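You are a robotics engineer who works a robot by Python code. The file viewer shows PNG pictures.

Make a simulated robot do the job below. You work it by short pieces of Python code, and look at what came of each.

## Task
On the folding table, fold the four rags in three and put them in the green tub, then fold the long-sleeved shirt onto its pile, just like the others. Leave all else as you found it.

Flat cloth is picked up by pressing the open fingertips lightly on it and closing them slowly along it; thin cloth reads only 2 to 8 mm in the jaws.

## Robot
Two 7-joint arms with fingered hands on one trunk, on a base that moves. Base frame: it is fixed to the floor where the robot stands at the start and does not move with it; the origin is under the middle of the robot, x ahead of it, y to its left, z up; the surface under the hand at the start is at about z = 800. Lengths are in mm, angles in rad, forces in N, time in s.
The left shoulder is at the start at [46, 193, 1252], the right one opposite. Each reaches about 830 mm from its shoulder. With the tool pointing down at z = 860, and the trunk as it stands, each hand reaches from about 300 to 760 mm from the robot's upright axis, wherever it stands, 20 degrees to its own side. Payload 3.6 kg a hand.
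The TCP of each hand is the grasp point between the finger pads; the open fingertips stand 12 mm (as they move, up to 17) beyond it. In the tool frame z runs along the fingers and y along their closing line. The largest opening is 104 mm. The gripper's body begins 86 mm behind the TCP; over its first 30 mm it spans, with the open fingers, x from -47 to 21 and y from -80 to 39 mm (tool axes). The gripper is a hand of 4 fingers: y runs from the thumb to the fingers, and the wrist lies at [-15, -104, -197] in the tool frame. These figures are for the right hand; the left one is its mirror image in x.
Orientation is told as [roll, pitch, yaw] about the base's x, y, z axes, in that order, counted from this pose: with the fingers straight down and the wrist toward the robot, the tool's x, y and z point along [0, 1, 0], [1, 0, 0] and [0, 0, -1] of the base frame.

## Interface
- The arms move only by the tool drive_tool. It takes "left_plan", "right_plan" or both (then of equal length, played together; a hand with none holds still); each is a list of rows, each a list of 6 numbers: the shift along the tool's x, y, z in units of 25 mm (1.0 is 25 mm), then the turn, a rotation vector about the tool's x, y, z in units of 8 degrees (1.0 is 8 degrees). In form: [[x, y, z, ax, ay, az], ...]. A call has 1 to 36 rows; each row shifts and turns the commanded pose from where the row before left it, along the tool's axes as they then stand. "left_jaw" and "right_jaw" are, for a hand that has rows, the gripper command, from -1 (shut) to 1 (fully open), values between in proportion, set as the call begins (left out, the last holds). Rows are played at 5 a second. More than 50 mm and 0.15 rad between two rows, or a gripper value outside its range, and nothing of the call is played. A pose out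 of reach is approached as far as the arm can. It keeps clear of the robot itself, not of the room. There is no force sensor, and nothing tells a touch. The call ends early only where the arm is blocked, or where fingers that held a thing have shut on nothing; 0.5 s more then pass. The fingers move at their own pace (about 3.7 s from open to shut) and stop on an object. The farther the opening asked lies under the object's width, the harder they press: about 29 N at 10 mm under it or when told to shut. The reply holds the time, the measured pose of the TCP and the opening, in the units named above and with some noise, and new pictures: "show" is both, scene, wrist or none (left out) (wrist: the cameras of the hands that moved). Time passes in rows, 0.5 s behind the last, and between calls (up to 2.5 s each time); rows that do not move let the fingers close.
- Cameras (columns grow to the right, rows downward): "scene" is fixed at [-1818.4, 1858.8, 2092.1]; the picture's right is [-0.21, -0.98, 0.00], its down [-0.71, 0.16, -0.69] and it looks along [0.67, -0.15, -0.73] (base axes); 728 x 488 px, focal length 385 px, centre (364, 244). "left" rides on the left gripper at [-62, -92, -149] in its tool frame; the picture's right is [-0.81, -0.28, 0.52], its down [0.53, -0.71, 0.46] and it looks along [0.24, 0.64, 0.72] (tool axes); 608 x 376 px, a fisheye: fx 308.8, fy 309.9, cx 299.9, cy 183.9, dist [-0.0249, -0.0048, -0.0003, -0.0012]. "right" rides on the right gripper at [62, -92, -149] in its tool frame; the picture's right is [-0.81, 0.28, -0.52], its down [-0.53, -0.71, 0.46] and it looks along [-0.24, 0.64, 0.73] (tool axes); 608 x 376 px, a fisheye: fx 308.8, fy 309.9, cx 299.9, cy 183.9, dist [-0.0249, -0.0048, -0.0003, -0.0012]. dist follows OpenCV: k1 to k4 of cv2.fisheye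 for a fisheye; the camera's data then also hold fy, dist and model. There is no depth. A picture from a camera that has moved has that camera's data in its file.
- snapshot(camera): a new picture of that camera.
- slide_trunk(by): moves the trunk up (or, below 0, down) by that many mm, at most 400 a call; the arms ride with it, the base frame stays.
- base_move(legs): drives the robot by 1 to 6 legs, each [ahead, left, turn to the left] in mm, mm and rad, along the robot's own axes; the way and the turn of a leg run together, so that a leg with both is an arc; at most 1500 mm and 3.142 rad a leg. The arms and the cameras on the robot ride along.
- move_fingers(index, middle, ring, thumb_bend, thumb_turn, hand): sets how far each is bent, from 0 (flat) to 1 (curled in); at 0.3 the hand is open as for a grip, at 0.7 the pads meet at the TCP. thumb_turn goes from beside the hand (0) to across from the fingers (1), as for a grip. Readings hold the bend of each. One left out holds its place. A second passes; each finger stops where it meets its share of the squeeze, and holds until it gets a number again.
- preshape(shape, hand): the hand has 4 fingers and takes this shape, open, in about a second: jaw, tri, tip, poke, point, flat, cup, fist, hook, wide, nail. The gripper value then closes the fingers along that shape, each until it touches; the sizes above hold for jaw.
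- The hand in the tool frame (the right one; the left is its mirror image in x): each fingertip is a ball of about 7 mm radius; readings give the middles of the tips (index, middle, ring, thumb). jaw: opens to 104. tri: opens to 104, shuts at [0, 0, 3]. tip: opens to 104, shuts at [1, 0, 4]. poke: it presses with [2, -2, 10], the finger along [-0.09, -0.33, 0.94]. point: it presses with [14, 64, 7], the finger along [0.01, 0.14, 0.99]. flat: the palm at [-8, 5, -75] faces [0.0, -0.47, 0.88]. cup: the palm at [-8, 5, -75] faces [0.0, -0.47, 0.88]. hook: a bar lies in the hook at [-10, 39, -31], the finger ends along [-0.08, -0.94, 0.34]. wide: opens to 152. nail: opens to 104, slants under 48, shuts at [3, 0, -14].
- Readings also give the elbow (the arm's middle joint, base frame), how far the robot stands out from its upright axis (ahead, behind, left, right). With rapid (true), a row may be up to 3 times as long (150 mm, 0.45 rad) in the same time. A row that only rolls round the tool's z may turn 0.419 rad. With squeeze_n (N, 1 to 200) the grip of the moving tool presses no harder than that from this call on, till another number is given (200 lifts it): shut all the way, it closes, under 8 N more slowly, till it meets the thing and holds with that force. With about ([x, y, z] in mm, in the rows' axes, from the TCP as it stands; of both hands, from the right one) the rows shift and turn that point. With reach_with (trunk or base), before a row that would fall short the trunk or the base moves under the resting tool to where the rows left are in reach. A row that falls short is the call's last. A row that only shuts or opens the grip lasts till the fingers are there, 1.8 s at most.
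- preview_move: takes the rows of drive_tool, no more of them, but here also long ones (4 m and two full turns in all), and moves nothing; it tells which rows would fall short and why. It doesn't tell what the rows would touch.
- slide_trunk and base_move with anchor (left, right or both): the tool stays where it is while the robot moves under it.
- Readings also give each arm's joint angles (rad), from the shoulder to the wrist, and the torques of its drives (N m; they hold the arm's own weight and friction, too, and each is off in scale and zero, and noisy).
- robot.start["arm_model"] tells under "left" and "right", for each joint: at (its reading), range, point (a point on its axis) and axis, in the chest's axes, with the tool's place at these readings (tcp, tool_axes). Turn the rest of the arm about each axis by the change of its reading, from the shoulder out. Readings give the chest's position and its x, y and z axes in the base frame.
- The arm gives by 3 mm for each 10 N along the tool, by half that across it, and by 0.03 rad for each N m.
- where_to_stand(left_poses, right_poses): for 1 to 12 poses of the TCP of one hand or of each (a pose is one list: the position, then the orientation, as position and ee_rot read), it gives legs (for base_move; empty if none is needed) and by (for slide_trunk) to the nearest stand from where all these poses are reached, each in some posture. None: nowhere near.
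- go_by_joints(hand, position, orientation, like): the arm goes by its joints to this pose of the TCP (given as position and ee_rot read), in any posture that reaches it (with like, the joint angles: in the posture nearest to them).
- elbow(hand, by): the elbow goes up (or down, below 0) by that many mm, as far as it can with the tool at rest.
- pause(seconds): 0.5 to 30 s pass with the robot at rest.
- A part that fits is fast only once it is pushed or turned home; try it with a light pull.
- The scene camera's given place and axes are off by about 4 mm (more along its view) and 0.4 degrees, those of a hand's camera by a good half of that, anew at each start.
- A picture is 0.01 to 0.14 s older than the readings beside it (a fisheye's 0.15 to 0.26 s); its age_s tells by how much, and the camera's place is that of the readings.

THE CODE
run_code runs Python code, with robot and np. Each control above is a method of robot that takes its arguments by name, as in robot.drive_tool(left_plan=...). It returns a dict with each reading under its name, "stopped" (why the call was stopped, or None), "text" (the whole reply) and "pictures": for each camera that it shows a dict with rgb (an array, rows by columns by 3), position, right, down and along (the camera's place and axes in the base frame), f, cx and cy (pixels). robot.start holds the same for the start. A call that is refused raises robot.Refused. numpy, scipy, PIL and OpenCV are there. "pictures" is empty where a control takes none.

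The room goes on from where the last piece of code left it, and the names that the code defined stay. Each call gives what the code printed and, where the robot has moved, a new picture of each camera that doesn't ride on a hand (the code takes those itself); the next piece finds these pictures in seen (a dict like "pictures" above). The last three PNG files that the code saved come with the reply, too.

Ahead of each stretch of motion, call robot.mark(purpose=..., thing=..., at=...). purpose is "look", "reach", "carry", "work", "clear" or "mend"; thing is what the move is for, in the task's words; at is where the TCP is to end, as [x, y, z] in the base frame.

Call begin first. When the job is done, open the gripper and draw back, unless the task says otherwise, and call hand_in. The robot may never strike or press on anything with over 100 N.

Request:
begin()

```text
The code runs in /workdir/runs/start0.
time_s: 0.0
left_position: [392.6, 429.6, 1015.2]
left_ee_rot: [-0.002, 0.003, 0.0]
left_gripper_width: 103.7
left_shape: jaw
left_bend: [0.3, 0.3, 0.3, 0.3, 0.97]
left_fingertips: [[-6.8, 58.5, 3.4], [10.7, 58.8, 3.4], [28.3, 59.4, 0.5], [-0.3, -58.7, 2.0]]
left_joint angles: [0.169, 0.892, 0.578, 2.089, 1.011, -1.511, 0.089]
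left_joint torques: [6.4, 8.92, 4.12, 2.98, -0.02, 0.48, 0.1]
left_elbow: [39.0, 445.0, 1067.0]
right_position: [477.8, 79.4, 1059.5]
right_ee_rot: [0.0, 0.0, 0.0]
right_gripper_width: 103.7
right_shape: jaw
right_bend: [0.3, 0.3, 0.3, 0.3, 0.97]
right_fingertips: [[6.2, 57.6, 4.0], [-10.7, 58.9, 4.8], [-27.6, 58.9, -0.3], [-0.1, -58.9, 1.6]]
right_joint angles: [1.307, -0.016, -0.927, 1.812, 0.274, -2.009, 1.021]
right_joint torques: [13.84, -2.68, 4.99, 2.27, -0.39, 0.43, 0.03]
right_elbow: [312.0, -164.0, 1090.0]
trunk travel left (down, up): [-477.0, 59.0]
robot x, y, heading: [3.8, 1.7, 0.001]
stands out: [550.0, 260.0, 520.0, 260.0]
chest position: [26.8, -0.0, 1258.4]
chest axes: [[0.9436, 0.0, -0.331], [0.0, 1.0, 0.0], [0.331, 0.0, 0.9436]]
at 0 s; pictures: scene
```

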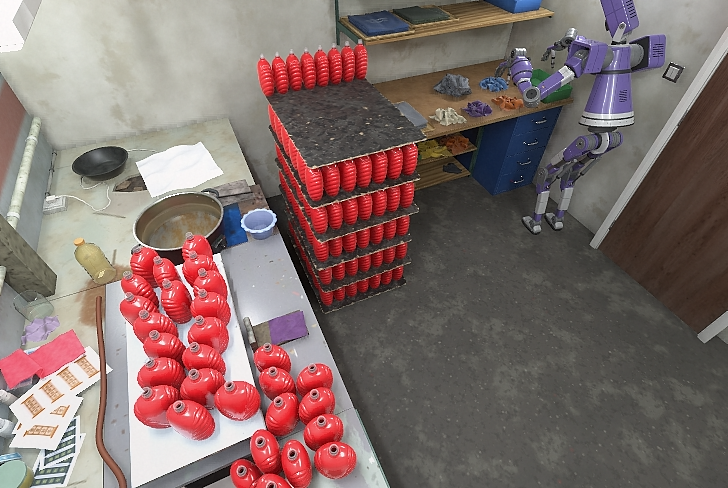

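```python
from PIL import Image
import cv2, json
print(robot.start.keys())
print(robot.start['arm_model'])
def save(p,name,scale=1,crop=None):
    im=Image.fromarray(p['rgb'])
    if crop: im=im.crop(crop)
    if scale!=1: im=im.resize((int(im.width*scale),int(im.height*scale)),Image.LANCZOS)
    im.save(name)
s=robot.snapshot(camera='scene'); print(s['text'])
S0=s['pictures']['scene']
save(S0,'s.png',4,(330,0,680,240))
l=robot.snapshot(camera='left'); L0=l['pictures']['left']; save(L0,'l.png',2)
r=robot.snapshot(camera='right'); R0=r['pictures']['right']; save(R0,'r.png',2)
print({k:v for k,v in L0.items() if k!='rgb'})
print({k:v for k,v in R0.items() if k!='rgb'})
print({k:v for k,v in S0.items() if k!='rgb'})
```

```text
dict_keys(['stopped', 'text', 'time_s', 'left_position', 'left_ee_rot', 'left_gripper_width', 'left_shape', 'left_bend', 'left_fingertips', 'left_joint angles', 'left_joint torques', 'left_elbow', 'right_position', 'right_ee_rot', 'right_gripper_width', 'right_shape', 'right_bend', 'right_fingertips', 'right_joint angles', 'right_joint torques', 'right_elbow', 'trunk travel left (down, up)', 'robot x, y, heading', 'stands out', 'chest position', 'chest axes', 'pictures', 'arm_model'])
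{'left': {'at': [0.16895, 0.89151, 0.57718, 2.08864, 1.00985, -1.51146, 0.08831], 'range': [[-1.15192, 2.96706], [-0.40143, 2.56563], [-2.56563, 2.56563], [0.03491, 2.51327], [-2.86234, 2.86234], [-2.00713, 2.00713], [-3.00197, 3.00197]], 'point': [[20.0, 124.6, 0.0], [20.0, 192.6, 0.0], [29.9, 265.4, -58.0], [75.0, 445.4, -176.9], [144.1, 462.0, -111.5], [262.3, 444.9, 43.8], [308.0, 444.8, 13.1]], 'axis': [[0.0, -1.0, 0.0], [0.9858, 0.0, 0.1682], [-0.1056, -0.7781, 0.6192], [0.6476, -0.5264, -0.551], [-0.6034, 0.0873, -0.7926], [-0.0496, -0.9962, -0.072], [-0.8302, 0.001, 0.5574]], 'slides': [False, False, False, False, False, False, False], 'tcp': [425.6, 429.6, -108.4], 'tool_axes': [[0.0004, 1.0, -0.0013], [0.9448, 0.0, 0.3276], [0.3276, -0.0013, -0.9448]]}, 'right': {'at': [1.30655, -0.01641, -0.92625, 1.81183, 0.27454, -2.00818, 1.02154], 'range': [[-1.15192, 2.96706], [-0.40143, 2.56563], [-2.56563, 2.56563], [0.03491, 2.51327], [-2.86234, 2.86234], [-2.00713, 2.00713], [-3.00197, 3.00197]], 'point': [[20.0, -124.6, 0.0], [20.0, -192.6, 0.0], [110.3, -191.1, -24.4], [325.3, -164.2, -64.5], [345.3, -87.0, -9.8], [327.7, 64.3, 113.3], [373.4, 64.3, 82.8]], 'axis': [[0.0, -1.0, 0.0], [-0.2612, 0.0, -0.9653], [0.9652, 0.0164, -0.2612], [0.2183, -0.6008, 0.769], [-0.0903, 0.7722, 0.6289], [0.4736, -0.5222, 0.7092], [0.8319, 0.0008, -0.555]], 'slides': [False, False, False, False, False, False, False], 'tcp': [491.4, 79.4, -38.3], 'tool_axes': [[-0.0005, 1.0, 0.0006], [0.9438, 0.0003, 0.3304], [0.3304, 0.0008, -0.9438]]}}
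taken
{'position': array([ 301. ,  368.8, 1164.8]), 'right': array([-0.276 , -0.8112, -0.5156]), 'down': array([-0.7148,  0.5319, -0.454 ]), 'along': array([ 0.6425,  0.2433, -0.7266]), 'f': 308.8, 'cx': 299.9, 'cy': 183.9, 'fy': 309.9, 'dist': array([-0.0249, -0.0048, -0.0003, -0.0012]), 'model': 'fisheye', 'age_s': 0.164}
{'position': array([ 385.5,  141.1, 1209.1]), 'right': array([ 0.2757, -0.8108,  0.5164]), 'down': array([-0.7127, -0.5329, -0.4561]), 'along': array([ 0.645 , -0.2422, -0.7248]), 'f': 308.8, 'cx': 299.9, 'cy': 183.9, 'fy': 309.9, 'dist': array([-0.0249, -0.0048, -0.0003, -0.0012]), 'model': 'fisheye', 'age_s': 0.237}
{'position': array([-1818.4,  1858.8,  2092.1]), 'right': array([-0.2133, -0.977 ,  0.    ]), 'down': array([-0.7112,  0.1553, -0.6856]), 'along': array([ 0.6698, -0.1462, -0.728 ]), 'f': 384.6, 'cx': 364.0, 'cy': 244.0, 'age_s': 0.063}
at 0 s; pictures: s.png, l.png, r.png
```

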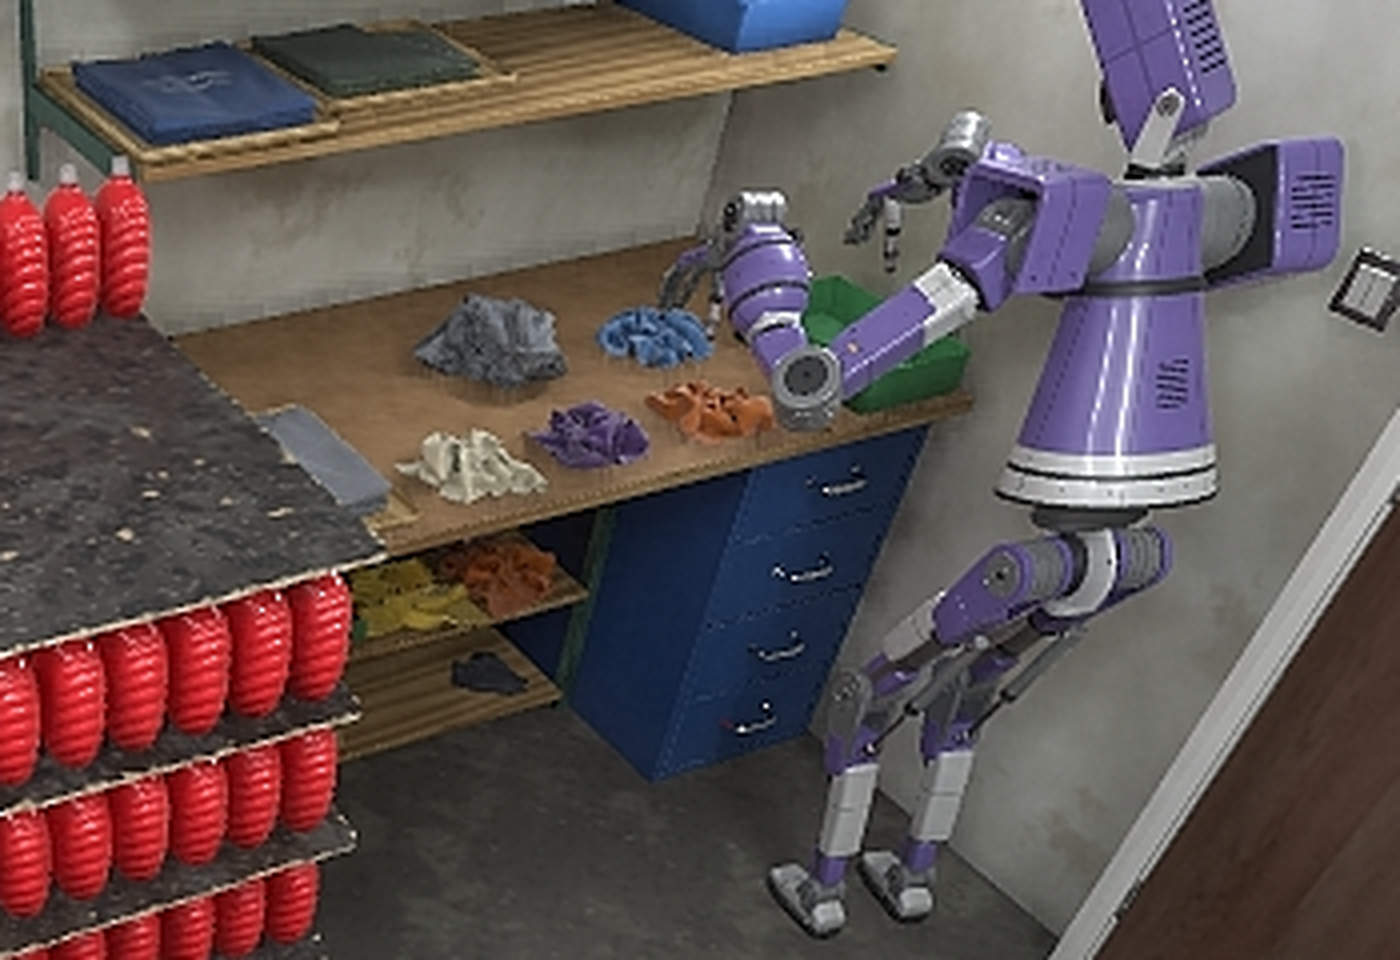

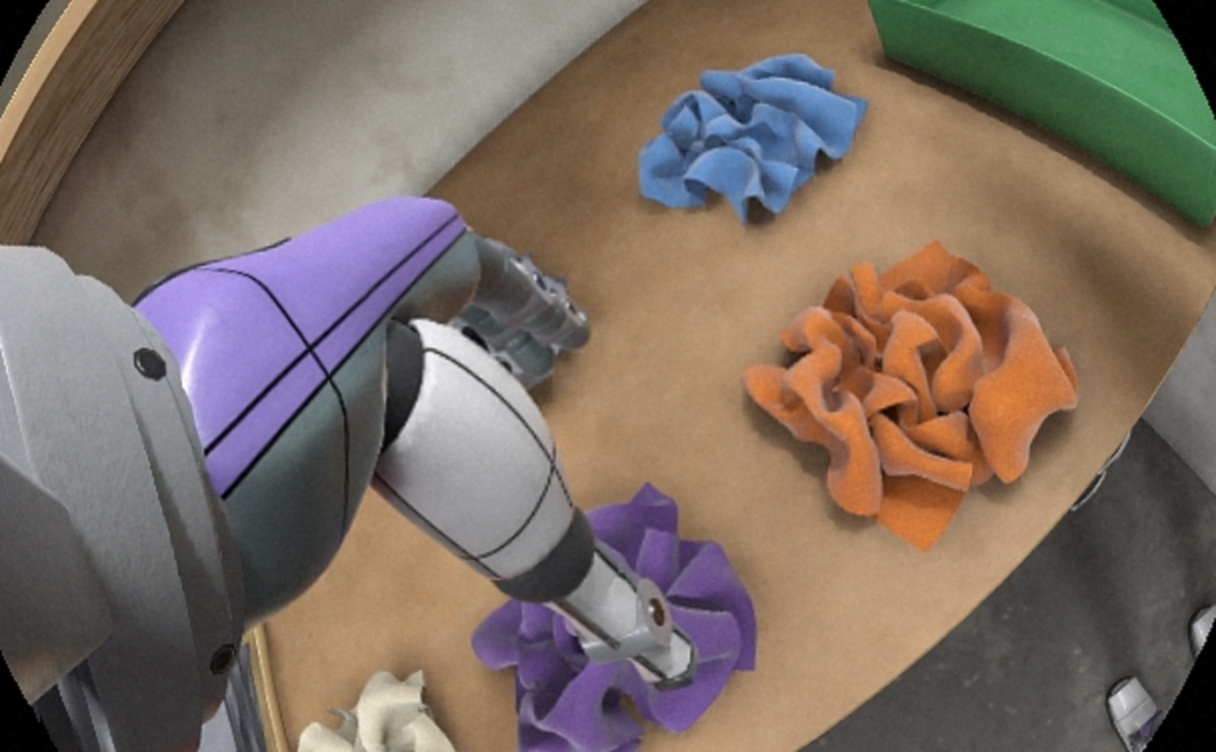

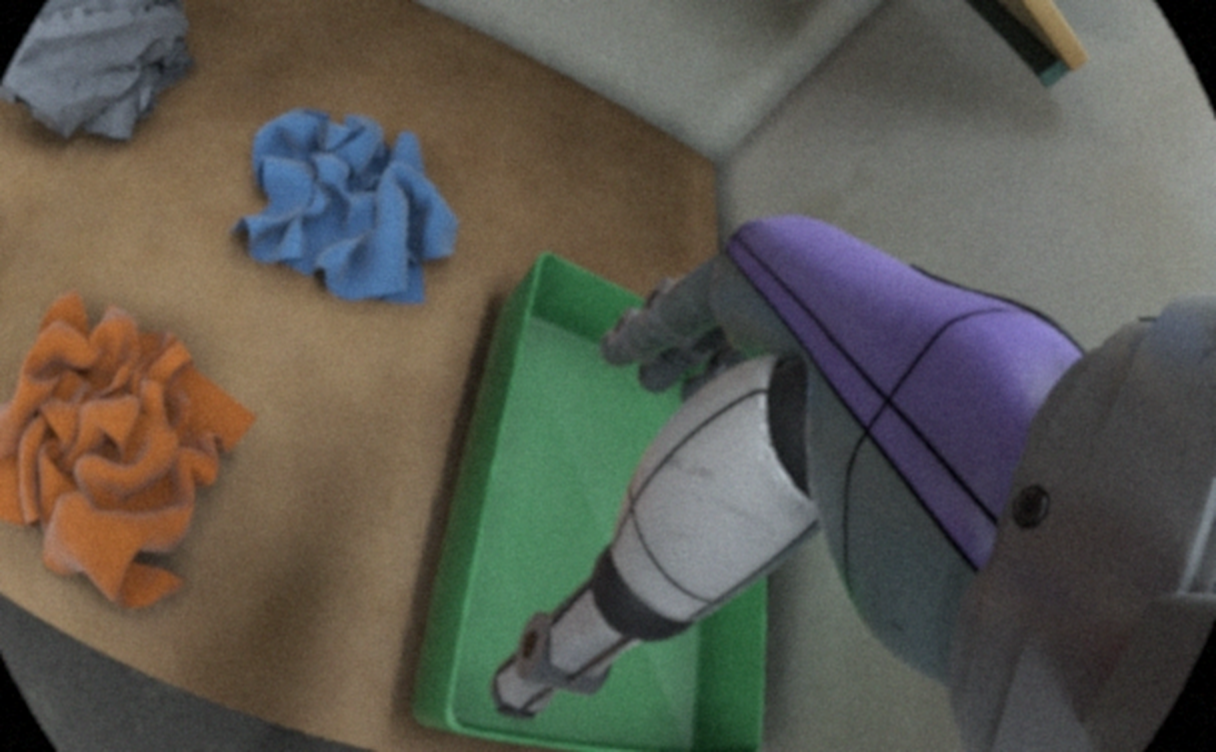

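```python
lib = r'''
import numpy as np, cv2
from PIL import Image, ImageDraw
from scipy.spatial.transform import Rotation as Rot
def proj(p,P):
    P=np.asarray(P,float); d=P-np.asarray(p['position'])
    x=d@p['right']; y=d@p['down']; z=d@p['along']
    if p.get('model')=='fisheye':
        r=np.hypot(x,y)+1e-9; th=np.arctan2(r,z); k=p['dist']
        td=th*(1+k[0]*th**2+k[1]*th**4+k[2]*th**6+k[3]*th**8)
        u=p['f']*td*x/r+p['cx']; v=p['fy']*td*y/r+p['cy']
        bad=th>1.35
        u=np.where(bad,-1e4,u)
    else:
        u=p['f']*x/z+p['cx']; v=p['f']*y/z+p['cy']
    return np.stack([u,v],-1)
def ray(p,u,v):
    if p.get('model')=='fisheye':
        a=(u-p['cx'])/p['f']; b=(v-p['cy'])/p['fy']; td=np.hypot(a,b)+1e-12; k=p['dist']; th=td
        for i in range(20):
            th=td/(1+k[0]*th**2+k[1]*th**4+k[2]*th**6+k[3]*th**8)
        d=np.sin(th)*(a/td*p['right']+b/td*p['down'])+np.cos(th)*p['along']
    else:
        d=(u-p['cx'])/p['f']*p['right']+(v-p['cy'])/p['f']*p['down']+p['along']
    return d/np.linalg.norm(d)
def onz(p,u,v,z):
    d=ray(p,u,v); o=np.asarray(p['position']); return o+d*(z-o[2])/d[2]
def tri(*obs):
    A=np.zeros((3,3)); b=np.zeros(3)
    for p,u,v in obs:
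        d=ray(p,u,v); M=np.eye(3)-np.outer(d,d); A+=M; b+=M@p['position']
    X=np.linalg.solve(A,b)
    return X.round(1),[round(float(np.linalg.norm(np.cross(X-p['position'],ray(p,u,v)))),1) for p,u,v in obs]
def ortho(p,z,xr,yr,s=1.0,grid=50,name=None,gamma=1.0):
    # picture up = +x, picture right = -y
    H=int((xr[1]-xr[0])*s); W=int((yr[1]-yr[0])*s)
    X=xr[1]-(np.arange(H)+.5)/s; Y=yr[1]-(np.arange(W)+.5)/s
    P=np.stack([X[:,None]+0*Y[None],Y[None]+0*X[:,None],np.full((H,W),float(z))],-1)
    uv=proj(p,P).astype(np.float32)
    im=cv2.remap(p['rgb'],uv[...,0],uv[...,1],cv2.INTER_CUBIC)
    if gamma!=1: im=(255*(im/255.)**gamma).astype(np.uint8)
    I=Image.fromarray(im)
    if grid:
        D=ImageDraw.Draw(I,'RGBA')
        for x in range(int(np.ceil(xr[0]/grid)*grid),int(xr[1])+1,grid):
            v=(xr[1]-x)*s; D.line([(0,v),(W,v)],fill=(255,255,255,70 if x%100 else 120)); D.text((2,v-11),str(x),fill=(255,255,0,255))
        for y in range(int(np.ceil(yr[0]/grid)*grid),int(yr[1])+1,grid):
            u=(yr[1]-y)*s; D.line([(u,0),(u,H)],fill=(255,255,255,70 if y%100 else 120)); D.text((u+2,2),str(y),fill=(0,255,255,255))
    if name: I.save(name)
    return I
def save(p,name,scale=1,crop=None,gamma=1.0):
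    a=p['rgb']
    if gamma!=1: a=(255*(a/255.)**gamma).astype(np.uint8)
    im=Image.fromarray(a)
    if crop: im=im.crop(crop)
    if scale!=1: im=im.resize((int(im.width*scale),int(im.height*scale)),Image.LANCZOS)
    im.save(name)
'''
open('lib.py','w').write(lib); exec(lib)
print(tri((L0,927/2,548/2),(R0,0,0)) )
# orange corner, blue corners
print('orange corner',tri((L0,937/2,240/2),(R0,255/2,415/2)))
print('blue corner',tri((L0,868/2,102/2),(R0,424/2,303/2)))
print('blue corner2',tri((L0,745/2,224/2),(R0,234/2,230/2)))
ortho(L0,800,(150,1100),(-250,1000),1.0,name='l.png')
ortho(R0,800,(150,1100),(-250,1000),1.0,name='r.png')
ortho(S0,800,(0,1200),(-300,1600),0.8,grid=100,name='s.png')
```

```text
(array([ 390.2,  340. , 1096.5]), [78.1, 78.1])
orange corner (array([535.7, 223.5, 814.9]), [2.4, 2.4])
blue corner (array([696.8, 168.3, 811.2]), [2.7, 2.7])
blue corner2 (array([646. , 329.2, 819.1]), [2.1, 2.1])
at 0 s; pictures: l.png, r.png, s.png
```

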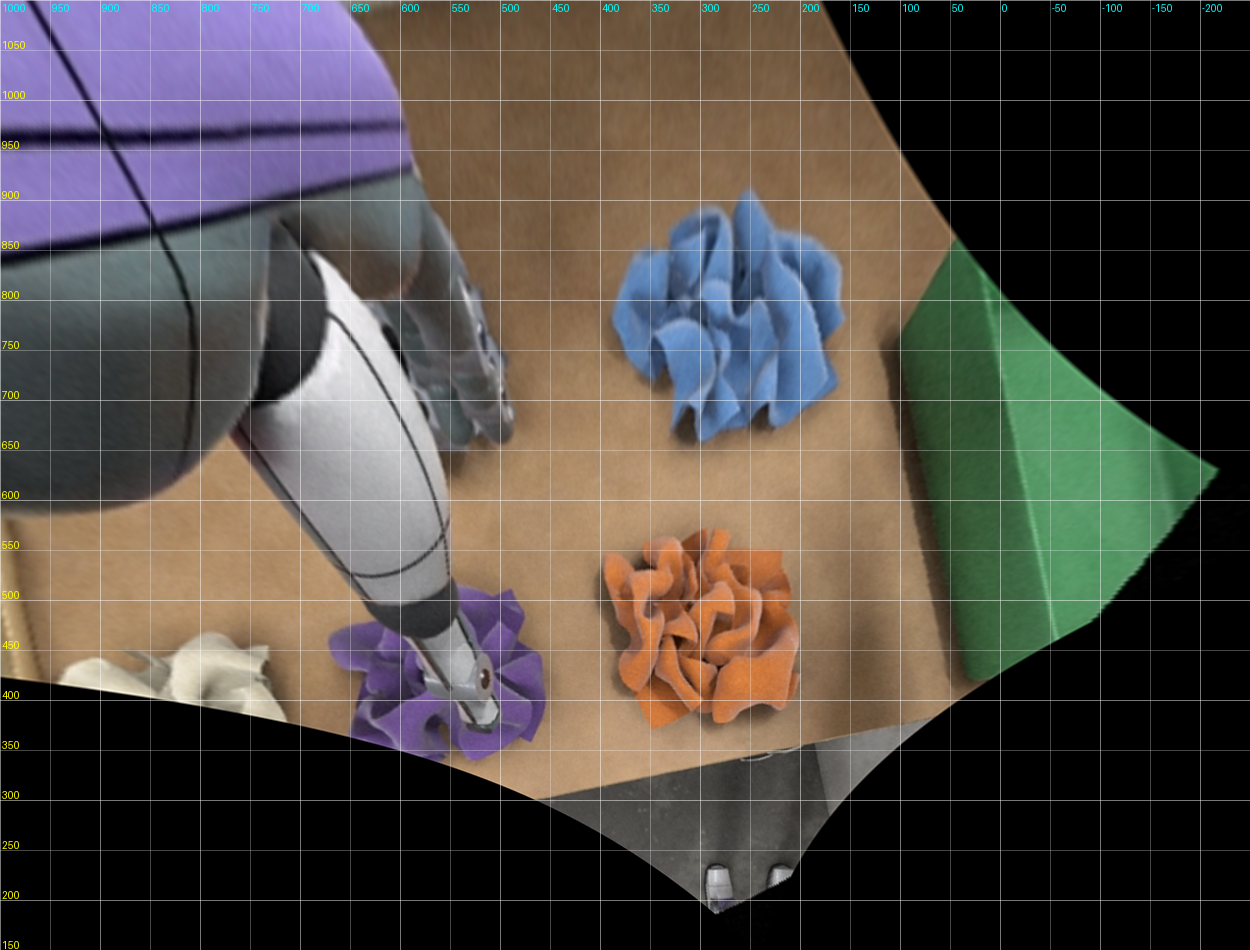

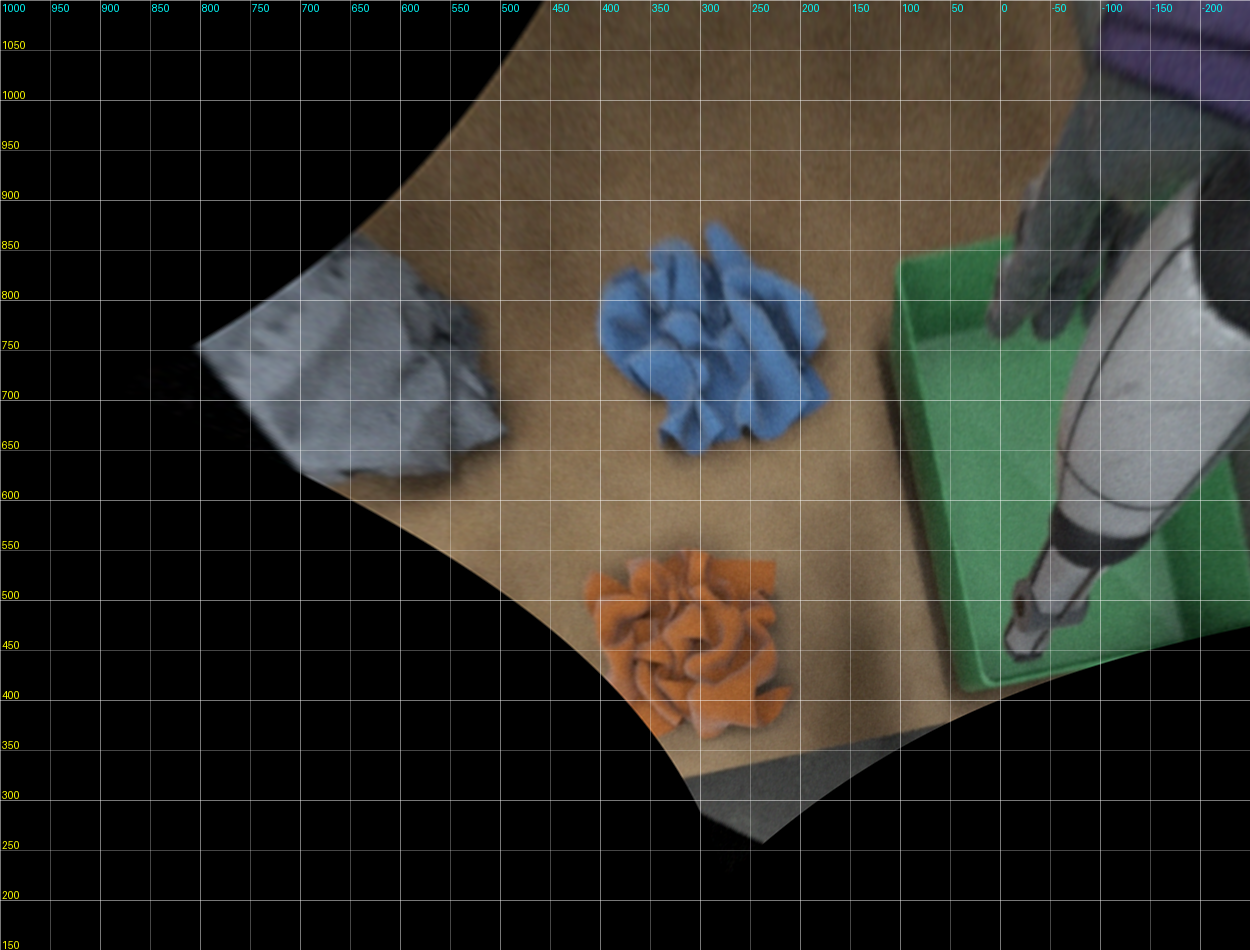

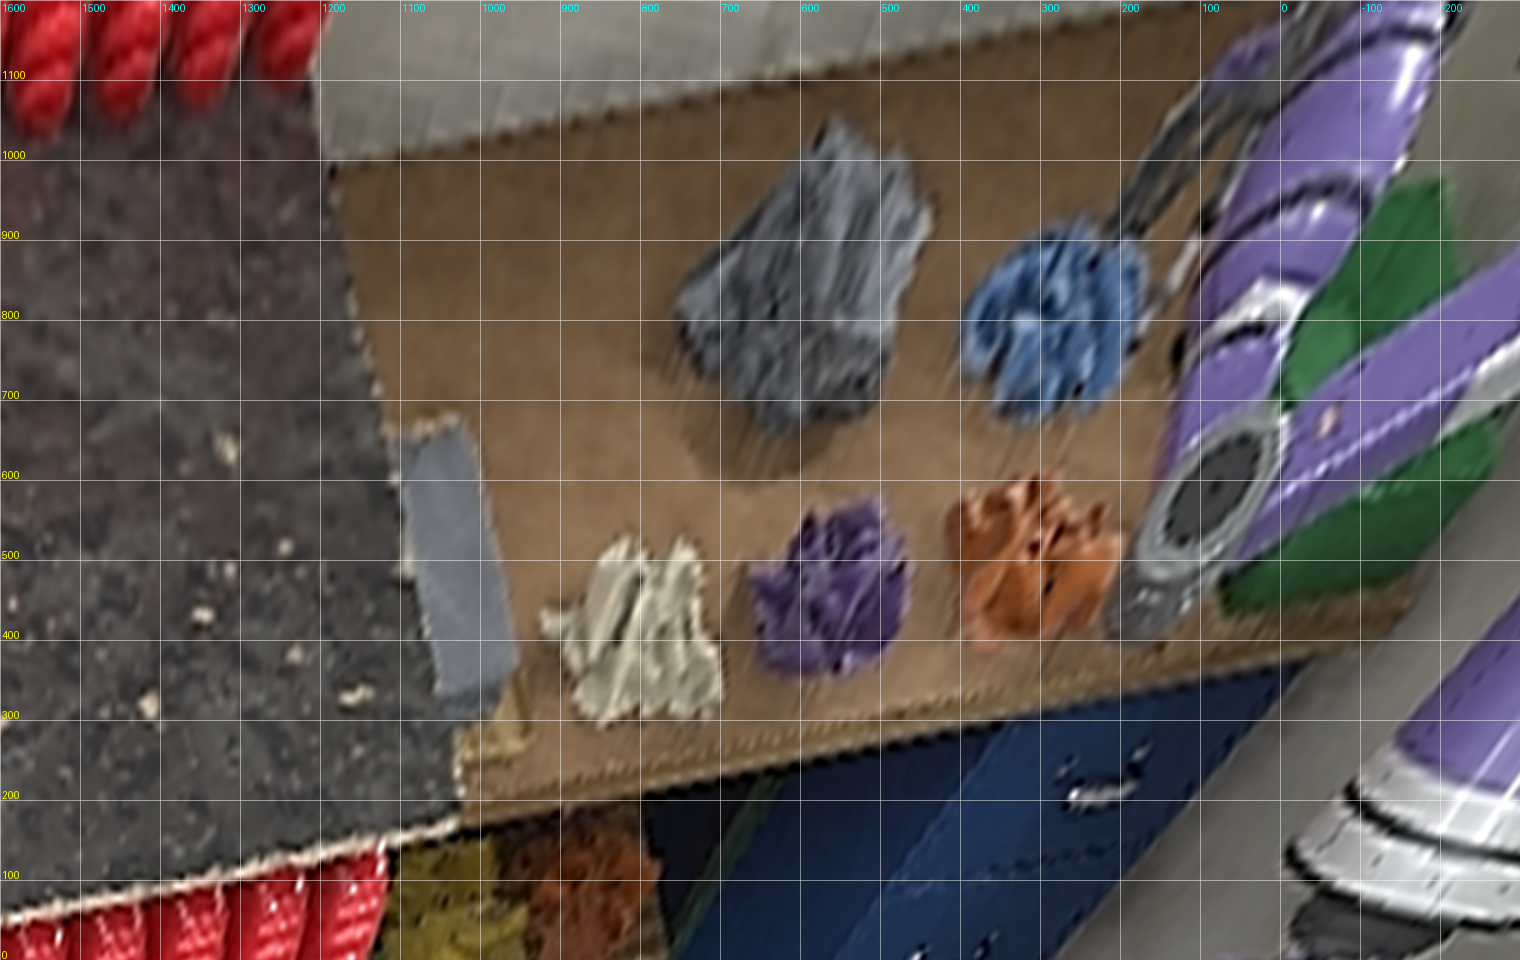

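```python
import time
print([m for m in dir(robot) if not m.startswith('_')])
# average several scene shots for less noise
acc=[robot.snapshot(camera='scene')['pictures']['scene']['rgb'].astype(float) for i in range(6)]
S0=dict(S0); S0['rgb']=np.mean(acc,0).astype(np.uint8)
save(S0,'s.png',8,(330,0,490,60))
save(S0,'s2.png',5,(240,30,520,240))
def fl(u,v,z): return onz(S0,u,v,z).round()
print('pallet floor', fl(326,313,0), fl(407,283,0))
for z in (1100,1150,1200,1250,1300): print(z, fl(310,167,z), fl(427,139,z), fl(366,80,z))
print('cabinet foot',fl(494,195,0))
print('wall floor',fl(560,208,0),fl(594,245,0))
for z in (1200,1250,1300,1350,1400): print('shelf',z, fl(367,42,z), fl(554,12,z))
```

```text
['Refused', 'start']
pallet floor [-434. 1805.    0.] [-313. 1230.    0.]
1100 [-404. 1791. 1100.] [-298. 1219. 1100.] [ 395. 1363. 1100.]
1150 [-475. 1795. 1150.] [-374. 1251. 1150.] [ 283. 1388. 1150.]
1200 [-547. 1798. 1200.] [-451. 1284. 1200.] [ 172. 1413. 1200.]
1250 [-618. 1802. 1250.] [-528. 1316. 1250.] [  60. 1438. 1250.]
1300 [-689. 1805. 1300.] [-604. 1348. 1300.] [ -51. 1463. 1300.]
cabinet foot [429. 238.   0.]
wall floor [ 160. -217.    0.] [-269. -234.    0.]
shelf 1200 [ 707. 1288. 1200.] [1000. -191. 1200.]
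shelf 1250 [ 566. 1320. 1250.] [ 842.  -76. 1250.]
shelf 1300 [ 424. 1352. 1300.] [ 684.   39. 1300.]
shelf 1350 [ 283. 1384. 1350.] [ 526.  154. 1350.]
shelf 1400 [ 141. 1416. 1400.] [ 368.  268. 1400.]
at 0 s; pictures: s.png, s2.png
```

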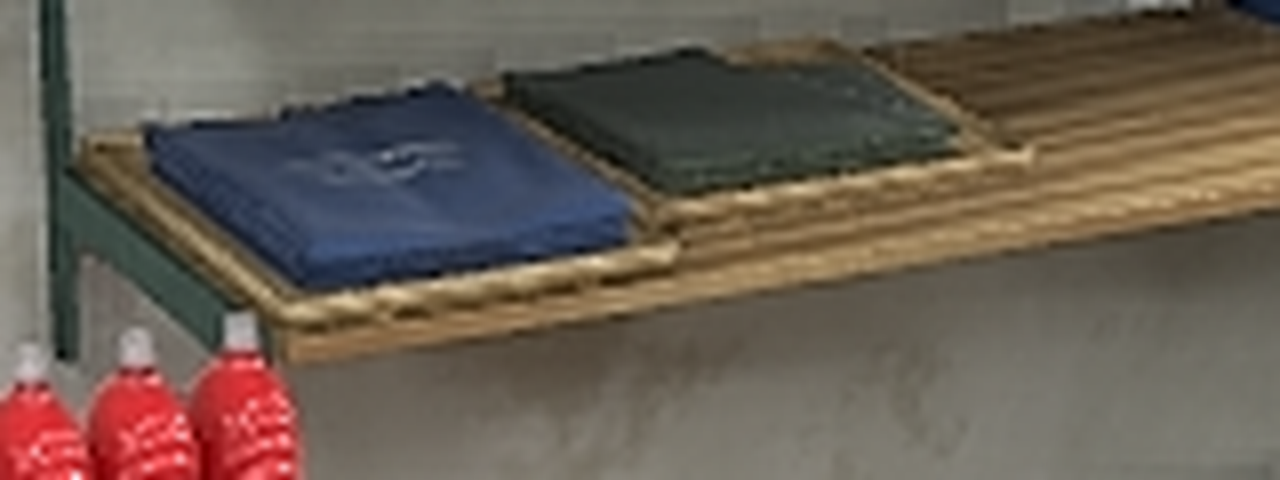

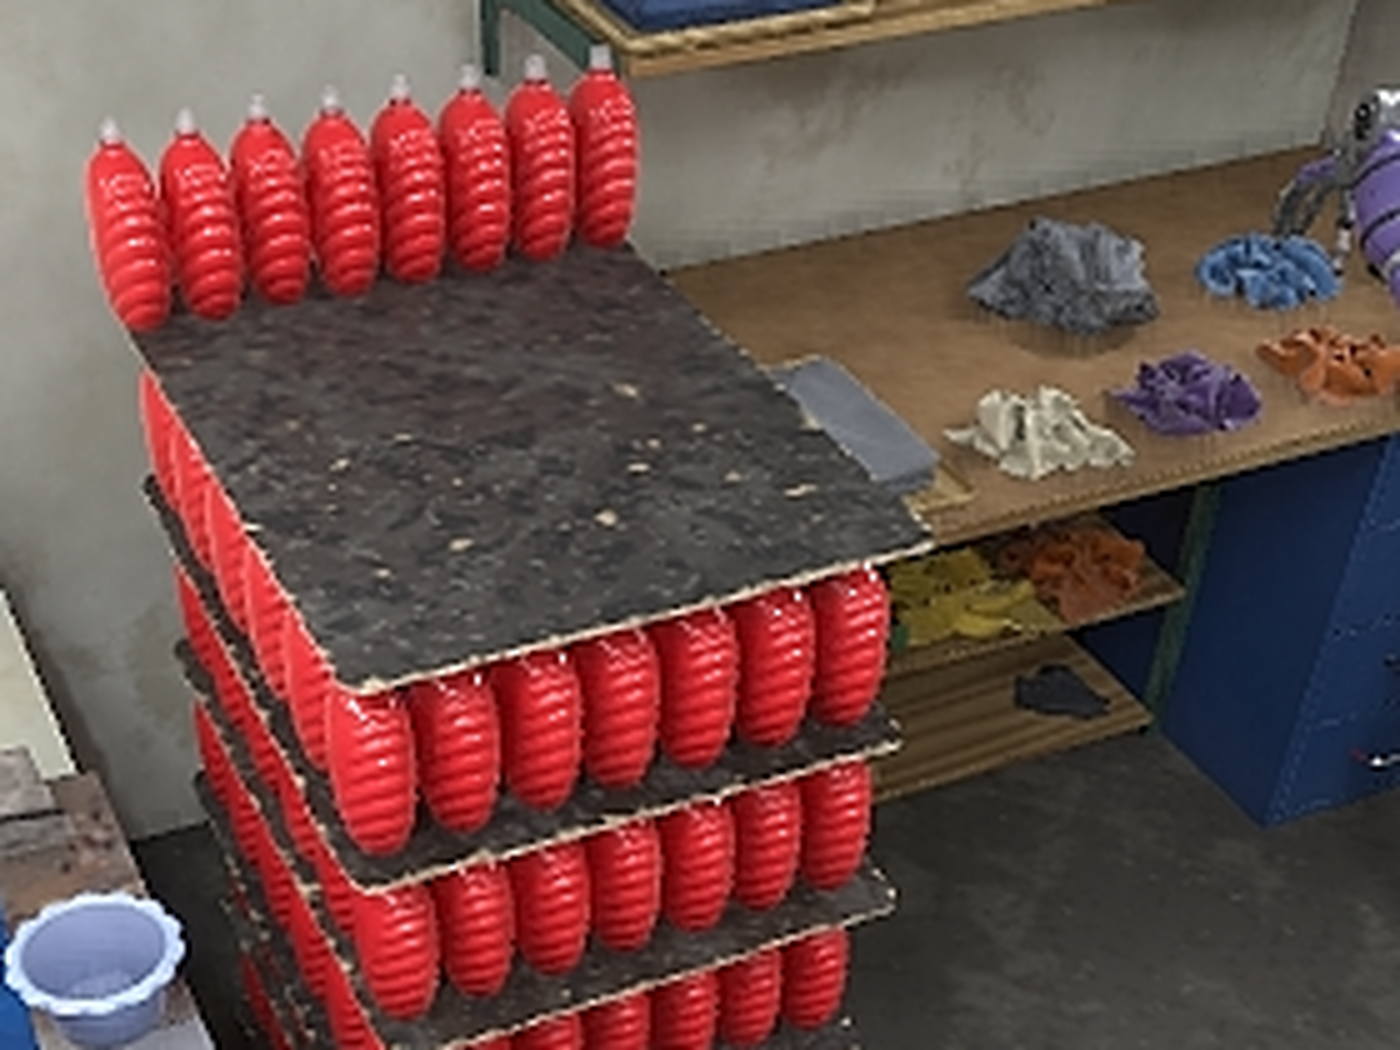

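```python
def avg(cam,n=4):
    ps=[robot.snapshot(camera=cam)['pictures'][cam] for i in range(n)]
    p=dict(ps[-1]); p['rgb']=np.mean([q['rgb'].astype(float) for q in ps],0).round().astype(np.uint8)
    for k in ('position','right','down','along'): p[k]=np.mean([q[k] for q in ps],0)
    return p
L0=avg('left',6); R0=avg('right',8)
print('shelf corner',tri((S0,554,11.5),(R0,1085/2,64/2)))
print('table back corner',tri((S0,504,59.5),(R0,720/2,162/2)), onz(R0,360,81,805))
print('tub far-left top',tri((R0,545/2,254/2),(S0,530,72)))
for z in (790,800,810,820):
    a=[onz(L0,u/2,v/2,z)[:2] for u,v in [(803,750),(1075,505),(1140,420),(1210,300)]]
    b=[onz(R0,u/2,v/2,z)[:2] for u,v in [(2,597),(175,682),(370,748)]]
    n=np.array([.982,.187]); print(z,np.round([q@n for q in a],1),np.round([q@n for q in b],1))
save(R0,'r.png',2.4,gamma=.8); save(L0,'l.png',2.4)
```

```text
shelf corner (array([ 807.2,  -68.9, 1267. ]), [16.6, 16.6])
table back corner (array([1320.5,  -77.9,  754.2]), [4.1, 4.1]) [1224.40760051  -54.5298143   805.        ]
tub far-left top (array([661.5, 107.8, 939.5]), [15.0, 15.0])
790 [379.2 382.7 383.7 386.9] [372.5 379.6 380.5]
800 [378.9 382.2 383.2 386.3] [373.3 380.2 381.1]
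810 [378.5 381.7 382.7 385.7] [374.1 380.8 381.7]
820 [378.1 381.3 382.2 385.1] [374.8 381.4 382.3]
at 0 s; pictures: r.png, l.png
```

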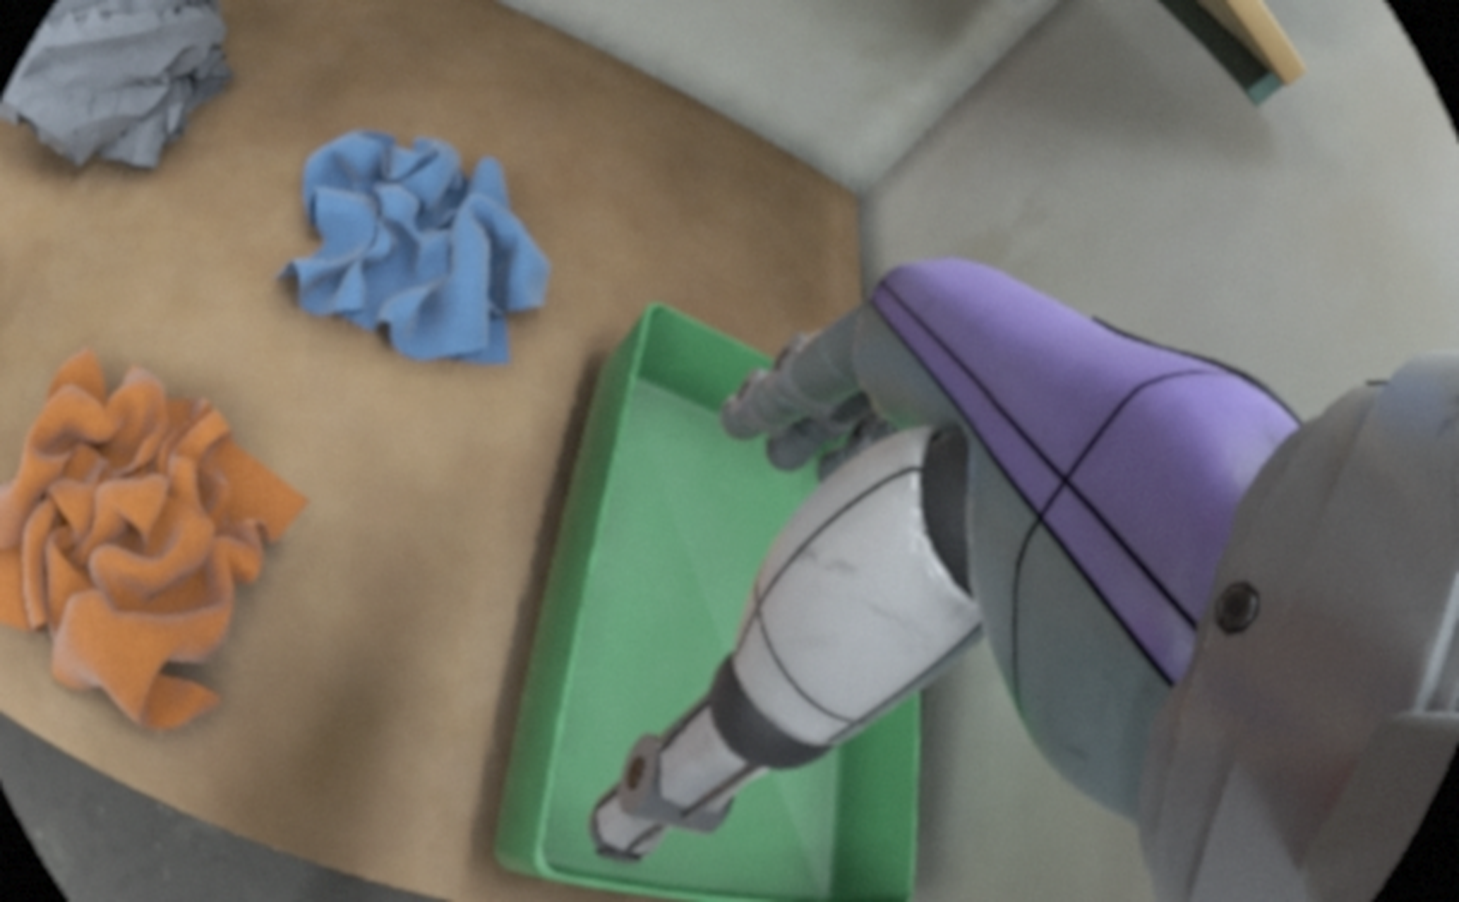

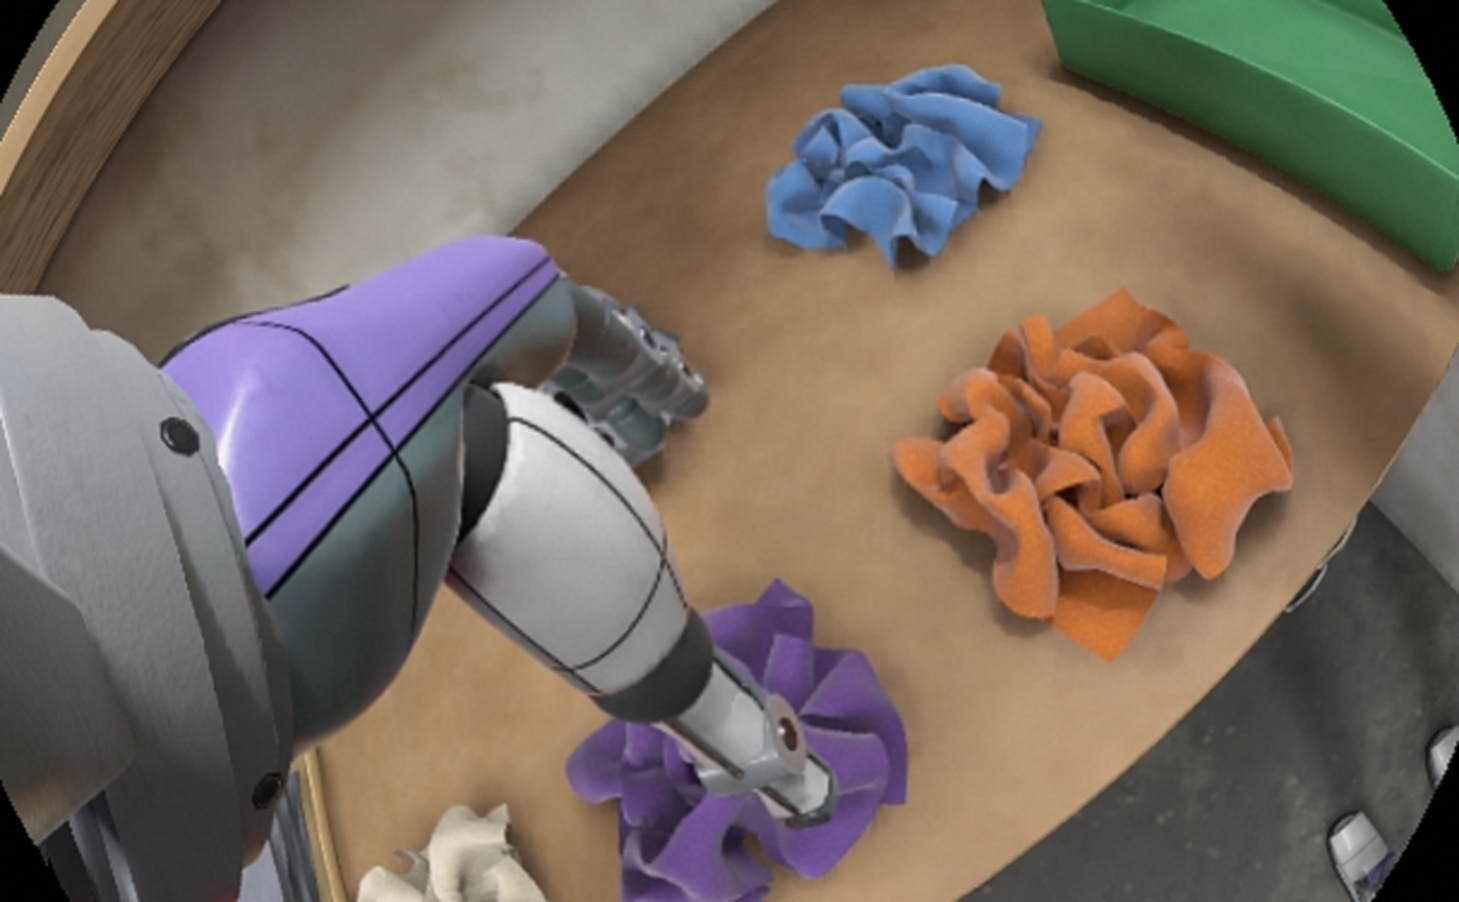

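```python
lib2=r'''
A=0.197
TB=Rot.from_euler('z',A).as_matrix()     # table axes in base
def T2B(p): return np.asarray(p,float)@TB.T
def B2T(p): return np.asarray(p,float)@TB
def camT(p):
    q=dict(p)
    for k in ('position','right','down','along'): q[k]=B2T(p[k])
    return q
R00=np.array([[0,1,0],[1,0,0],[0,0,-1.]]).T
def Rrpy(rpy): return Rot.from_euler('xyz',rpy).as_matrix()@R00
def rpyR(R): return Rot.from_matrix(R@R00.T).as_euler('xyz')
def ori(yaw=0,pitch=0,roll=0):
    # table-frame tool orientation, degrees; pitch>0: fingers point forward; roll>0: fingers point to the left
    return Rrpy(np.radians([roll,-pitch,yaw]))
'''
open('lib.py','a').write(lib2); exec(lib2)
LT,RT,ST=camT(L0),camT(R0),camT(S0)
k=2.4
for z in (870,880,890,900,910):
    print(z,[onz(LT,u/k,v/k,z)[:2].round() for u,v in [(1145,0),(1300,85),(1459,185)]],[onz(RT,u/k,v/k,z)[:2].round() for u,v in [(655,303),(590,550),(540,870),(915,895),(918,700)]])
print('floor',[onz(RT,u/k,v/k,812)[:2].round() for u,v in [(640,380),(548,862),(832,890),(838,760)]])
print('foot',[onz(LT,u/k,v/k,808)[:2].round() for u,v in [(1062,66),(1445,270)]])
print('back corner',onz(RT,863/k,196/k,808).round(),onz(RT,866/k,290/k,808).round())
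print('A',tri((LT,1125/k,288/k),(RT,308/k,500/k)))
print('D',tri((LT,893/k,452/k),(RT,85/k,352/k)))
print('B',onz(LT,1112/k,660/k,812))
print('C',onz(RT,220/k,702/k,815),tri((LT,1277/k,417/k),(RT,220/k,702/k)))
print('blue',tri((LT,1042/k,120/k),(RT,509/k,363/k)),tri((LT,895/k,268/k),(RT,280/k,275/k)))
ortho(LT,825,(350,950),(0,650),2,name='l.png'); ortho(RT,825,(350,950),(0,650),2,name='r.png')
```

```text
870 [array([686., -83.]), array([544., -59.]), array([423., -54.])] [array([766., -44.]), array([576., -40.]), array([409., -47.]), array([ 418., -283.]), array([ 550., -278.])]
880 [array([675., -70.]), array([538., -47.]), array([421., -42.])] [array([755., -41.]), array([571., -37.]), array([409., -43.]), array([ 418., -272.]), array([ 545., -268.])]
890 [array([664., -57.]), array([532., -35.]), array([419., -30.])] [array([745., -38.]), array([566., -34.]), array([409., -40.]), array([ 417., -262.]), array([ 541., -258.])]
900 [array([654., -44.]), array([526., -22.]), array([418., -18.])] [array([734., -35.]), array([561., -31.]), array([409., -37.]), array([ 417., -252.]), array([ 537., -248.])]
910 [array([643., -31.]), array([520., -10.]), array([416.,  -6.])] [array([723., -31.]), array([556., -28.]), array([409., -34.]), array([ 417., -242.]), array([ 533., -238.])]
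floor [array([748., -65.]), array([415., -69.]), array([ 422., -263.]), array([ 514., -260.])]
foot [array([756., -40.]), array([417., -47.])]
back corner [1179. -289.  808.] [ 999. -286.  808.]
A (array([569.5, 113.1, 813.1]), [2.7, 2.7])
D (array([583. , 280.8, 832.5]), [3.7, 3.7])
B [429.60512412 268.43428846 812.        ]
C [442.06727437 119.82135578 815.        ] (array([446.7, 120.7, 816.7]), [4.9, 4.9])
blue (array([714.3,  29. , 814.6]), [2.8, 2.8]) (array([696.2, 196.3, 821.5]), [1.7, 1.7])
at 0 s; pictures: l.png, r.png
```

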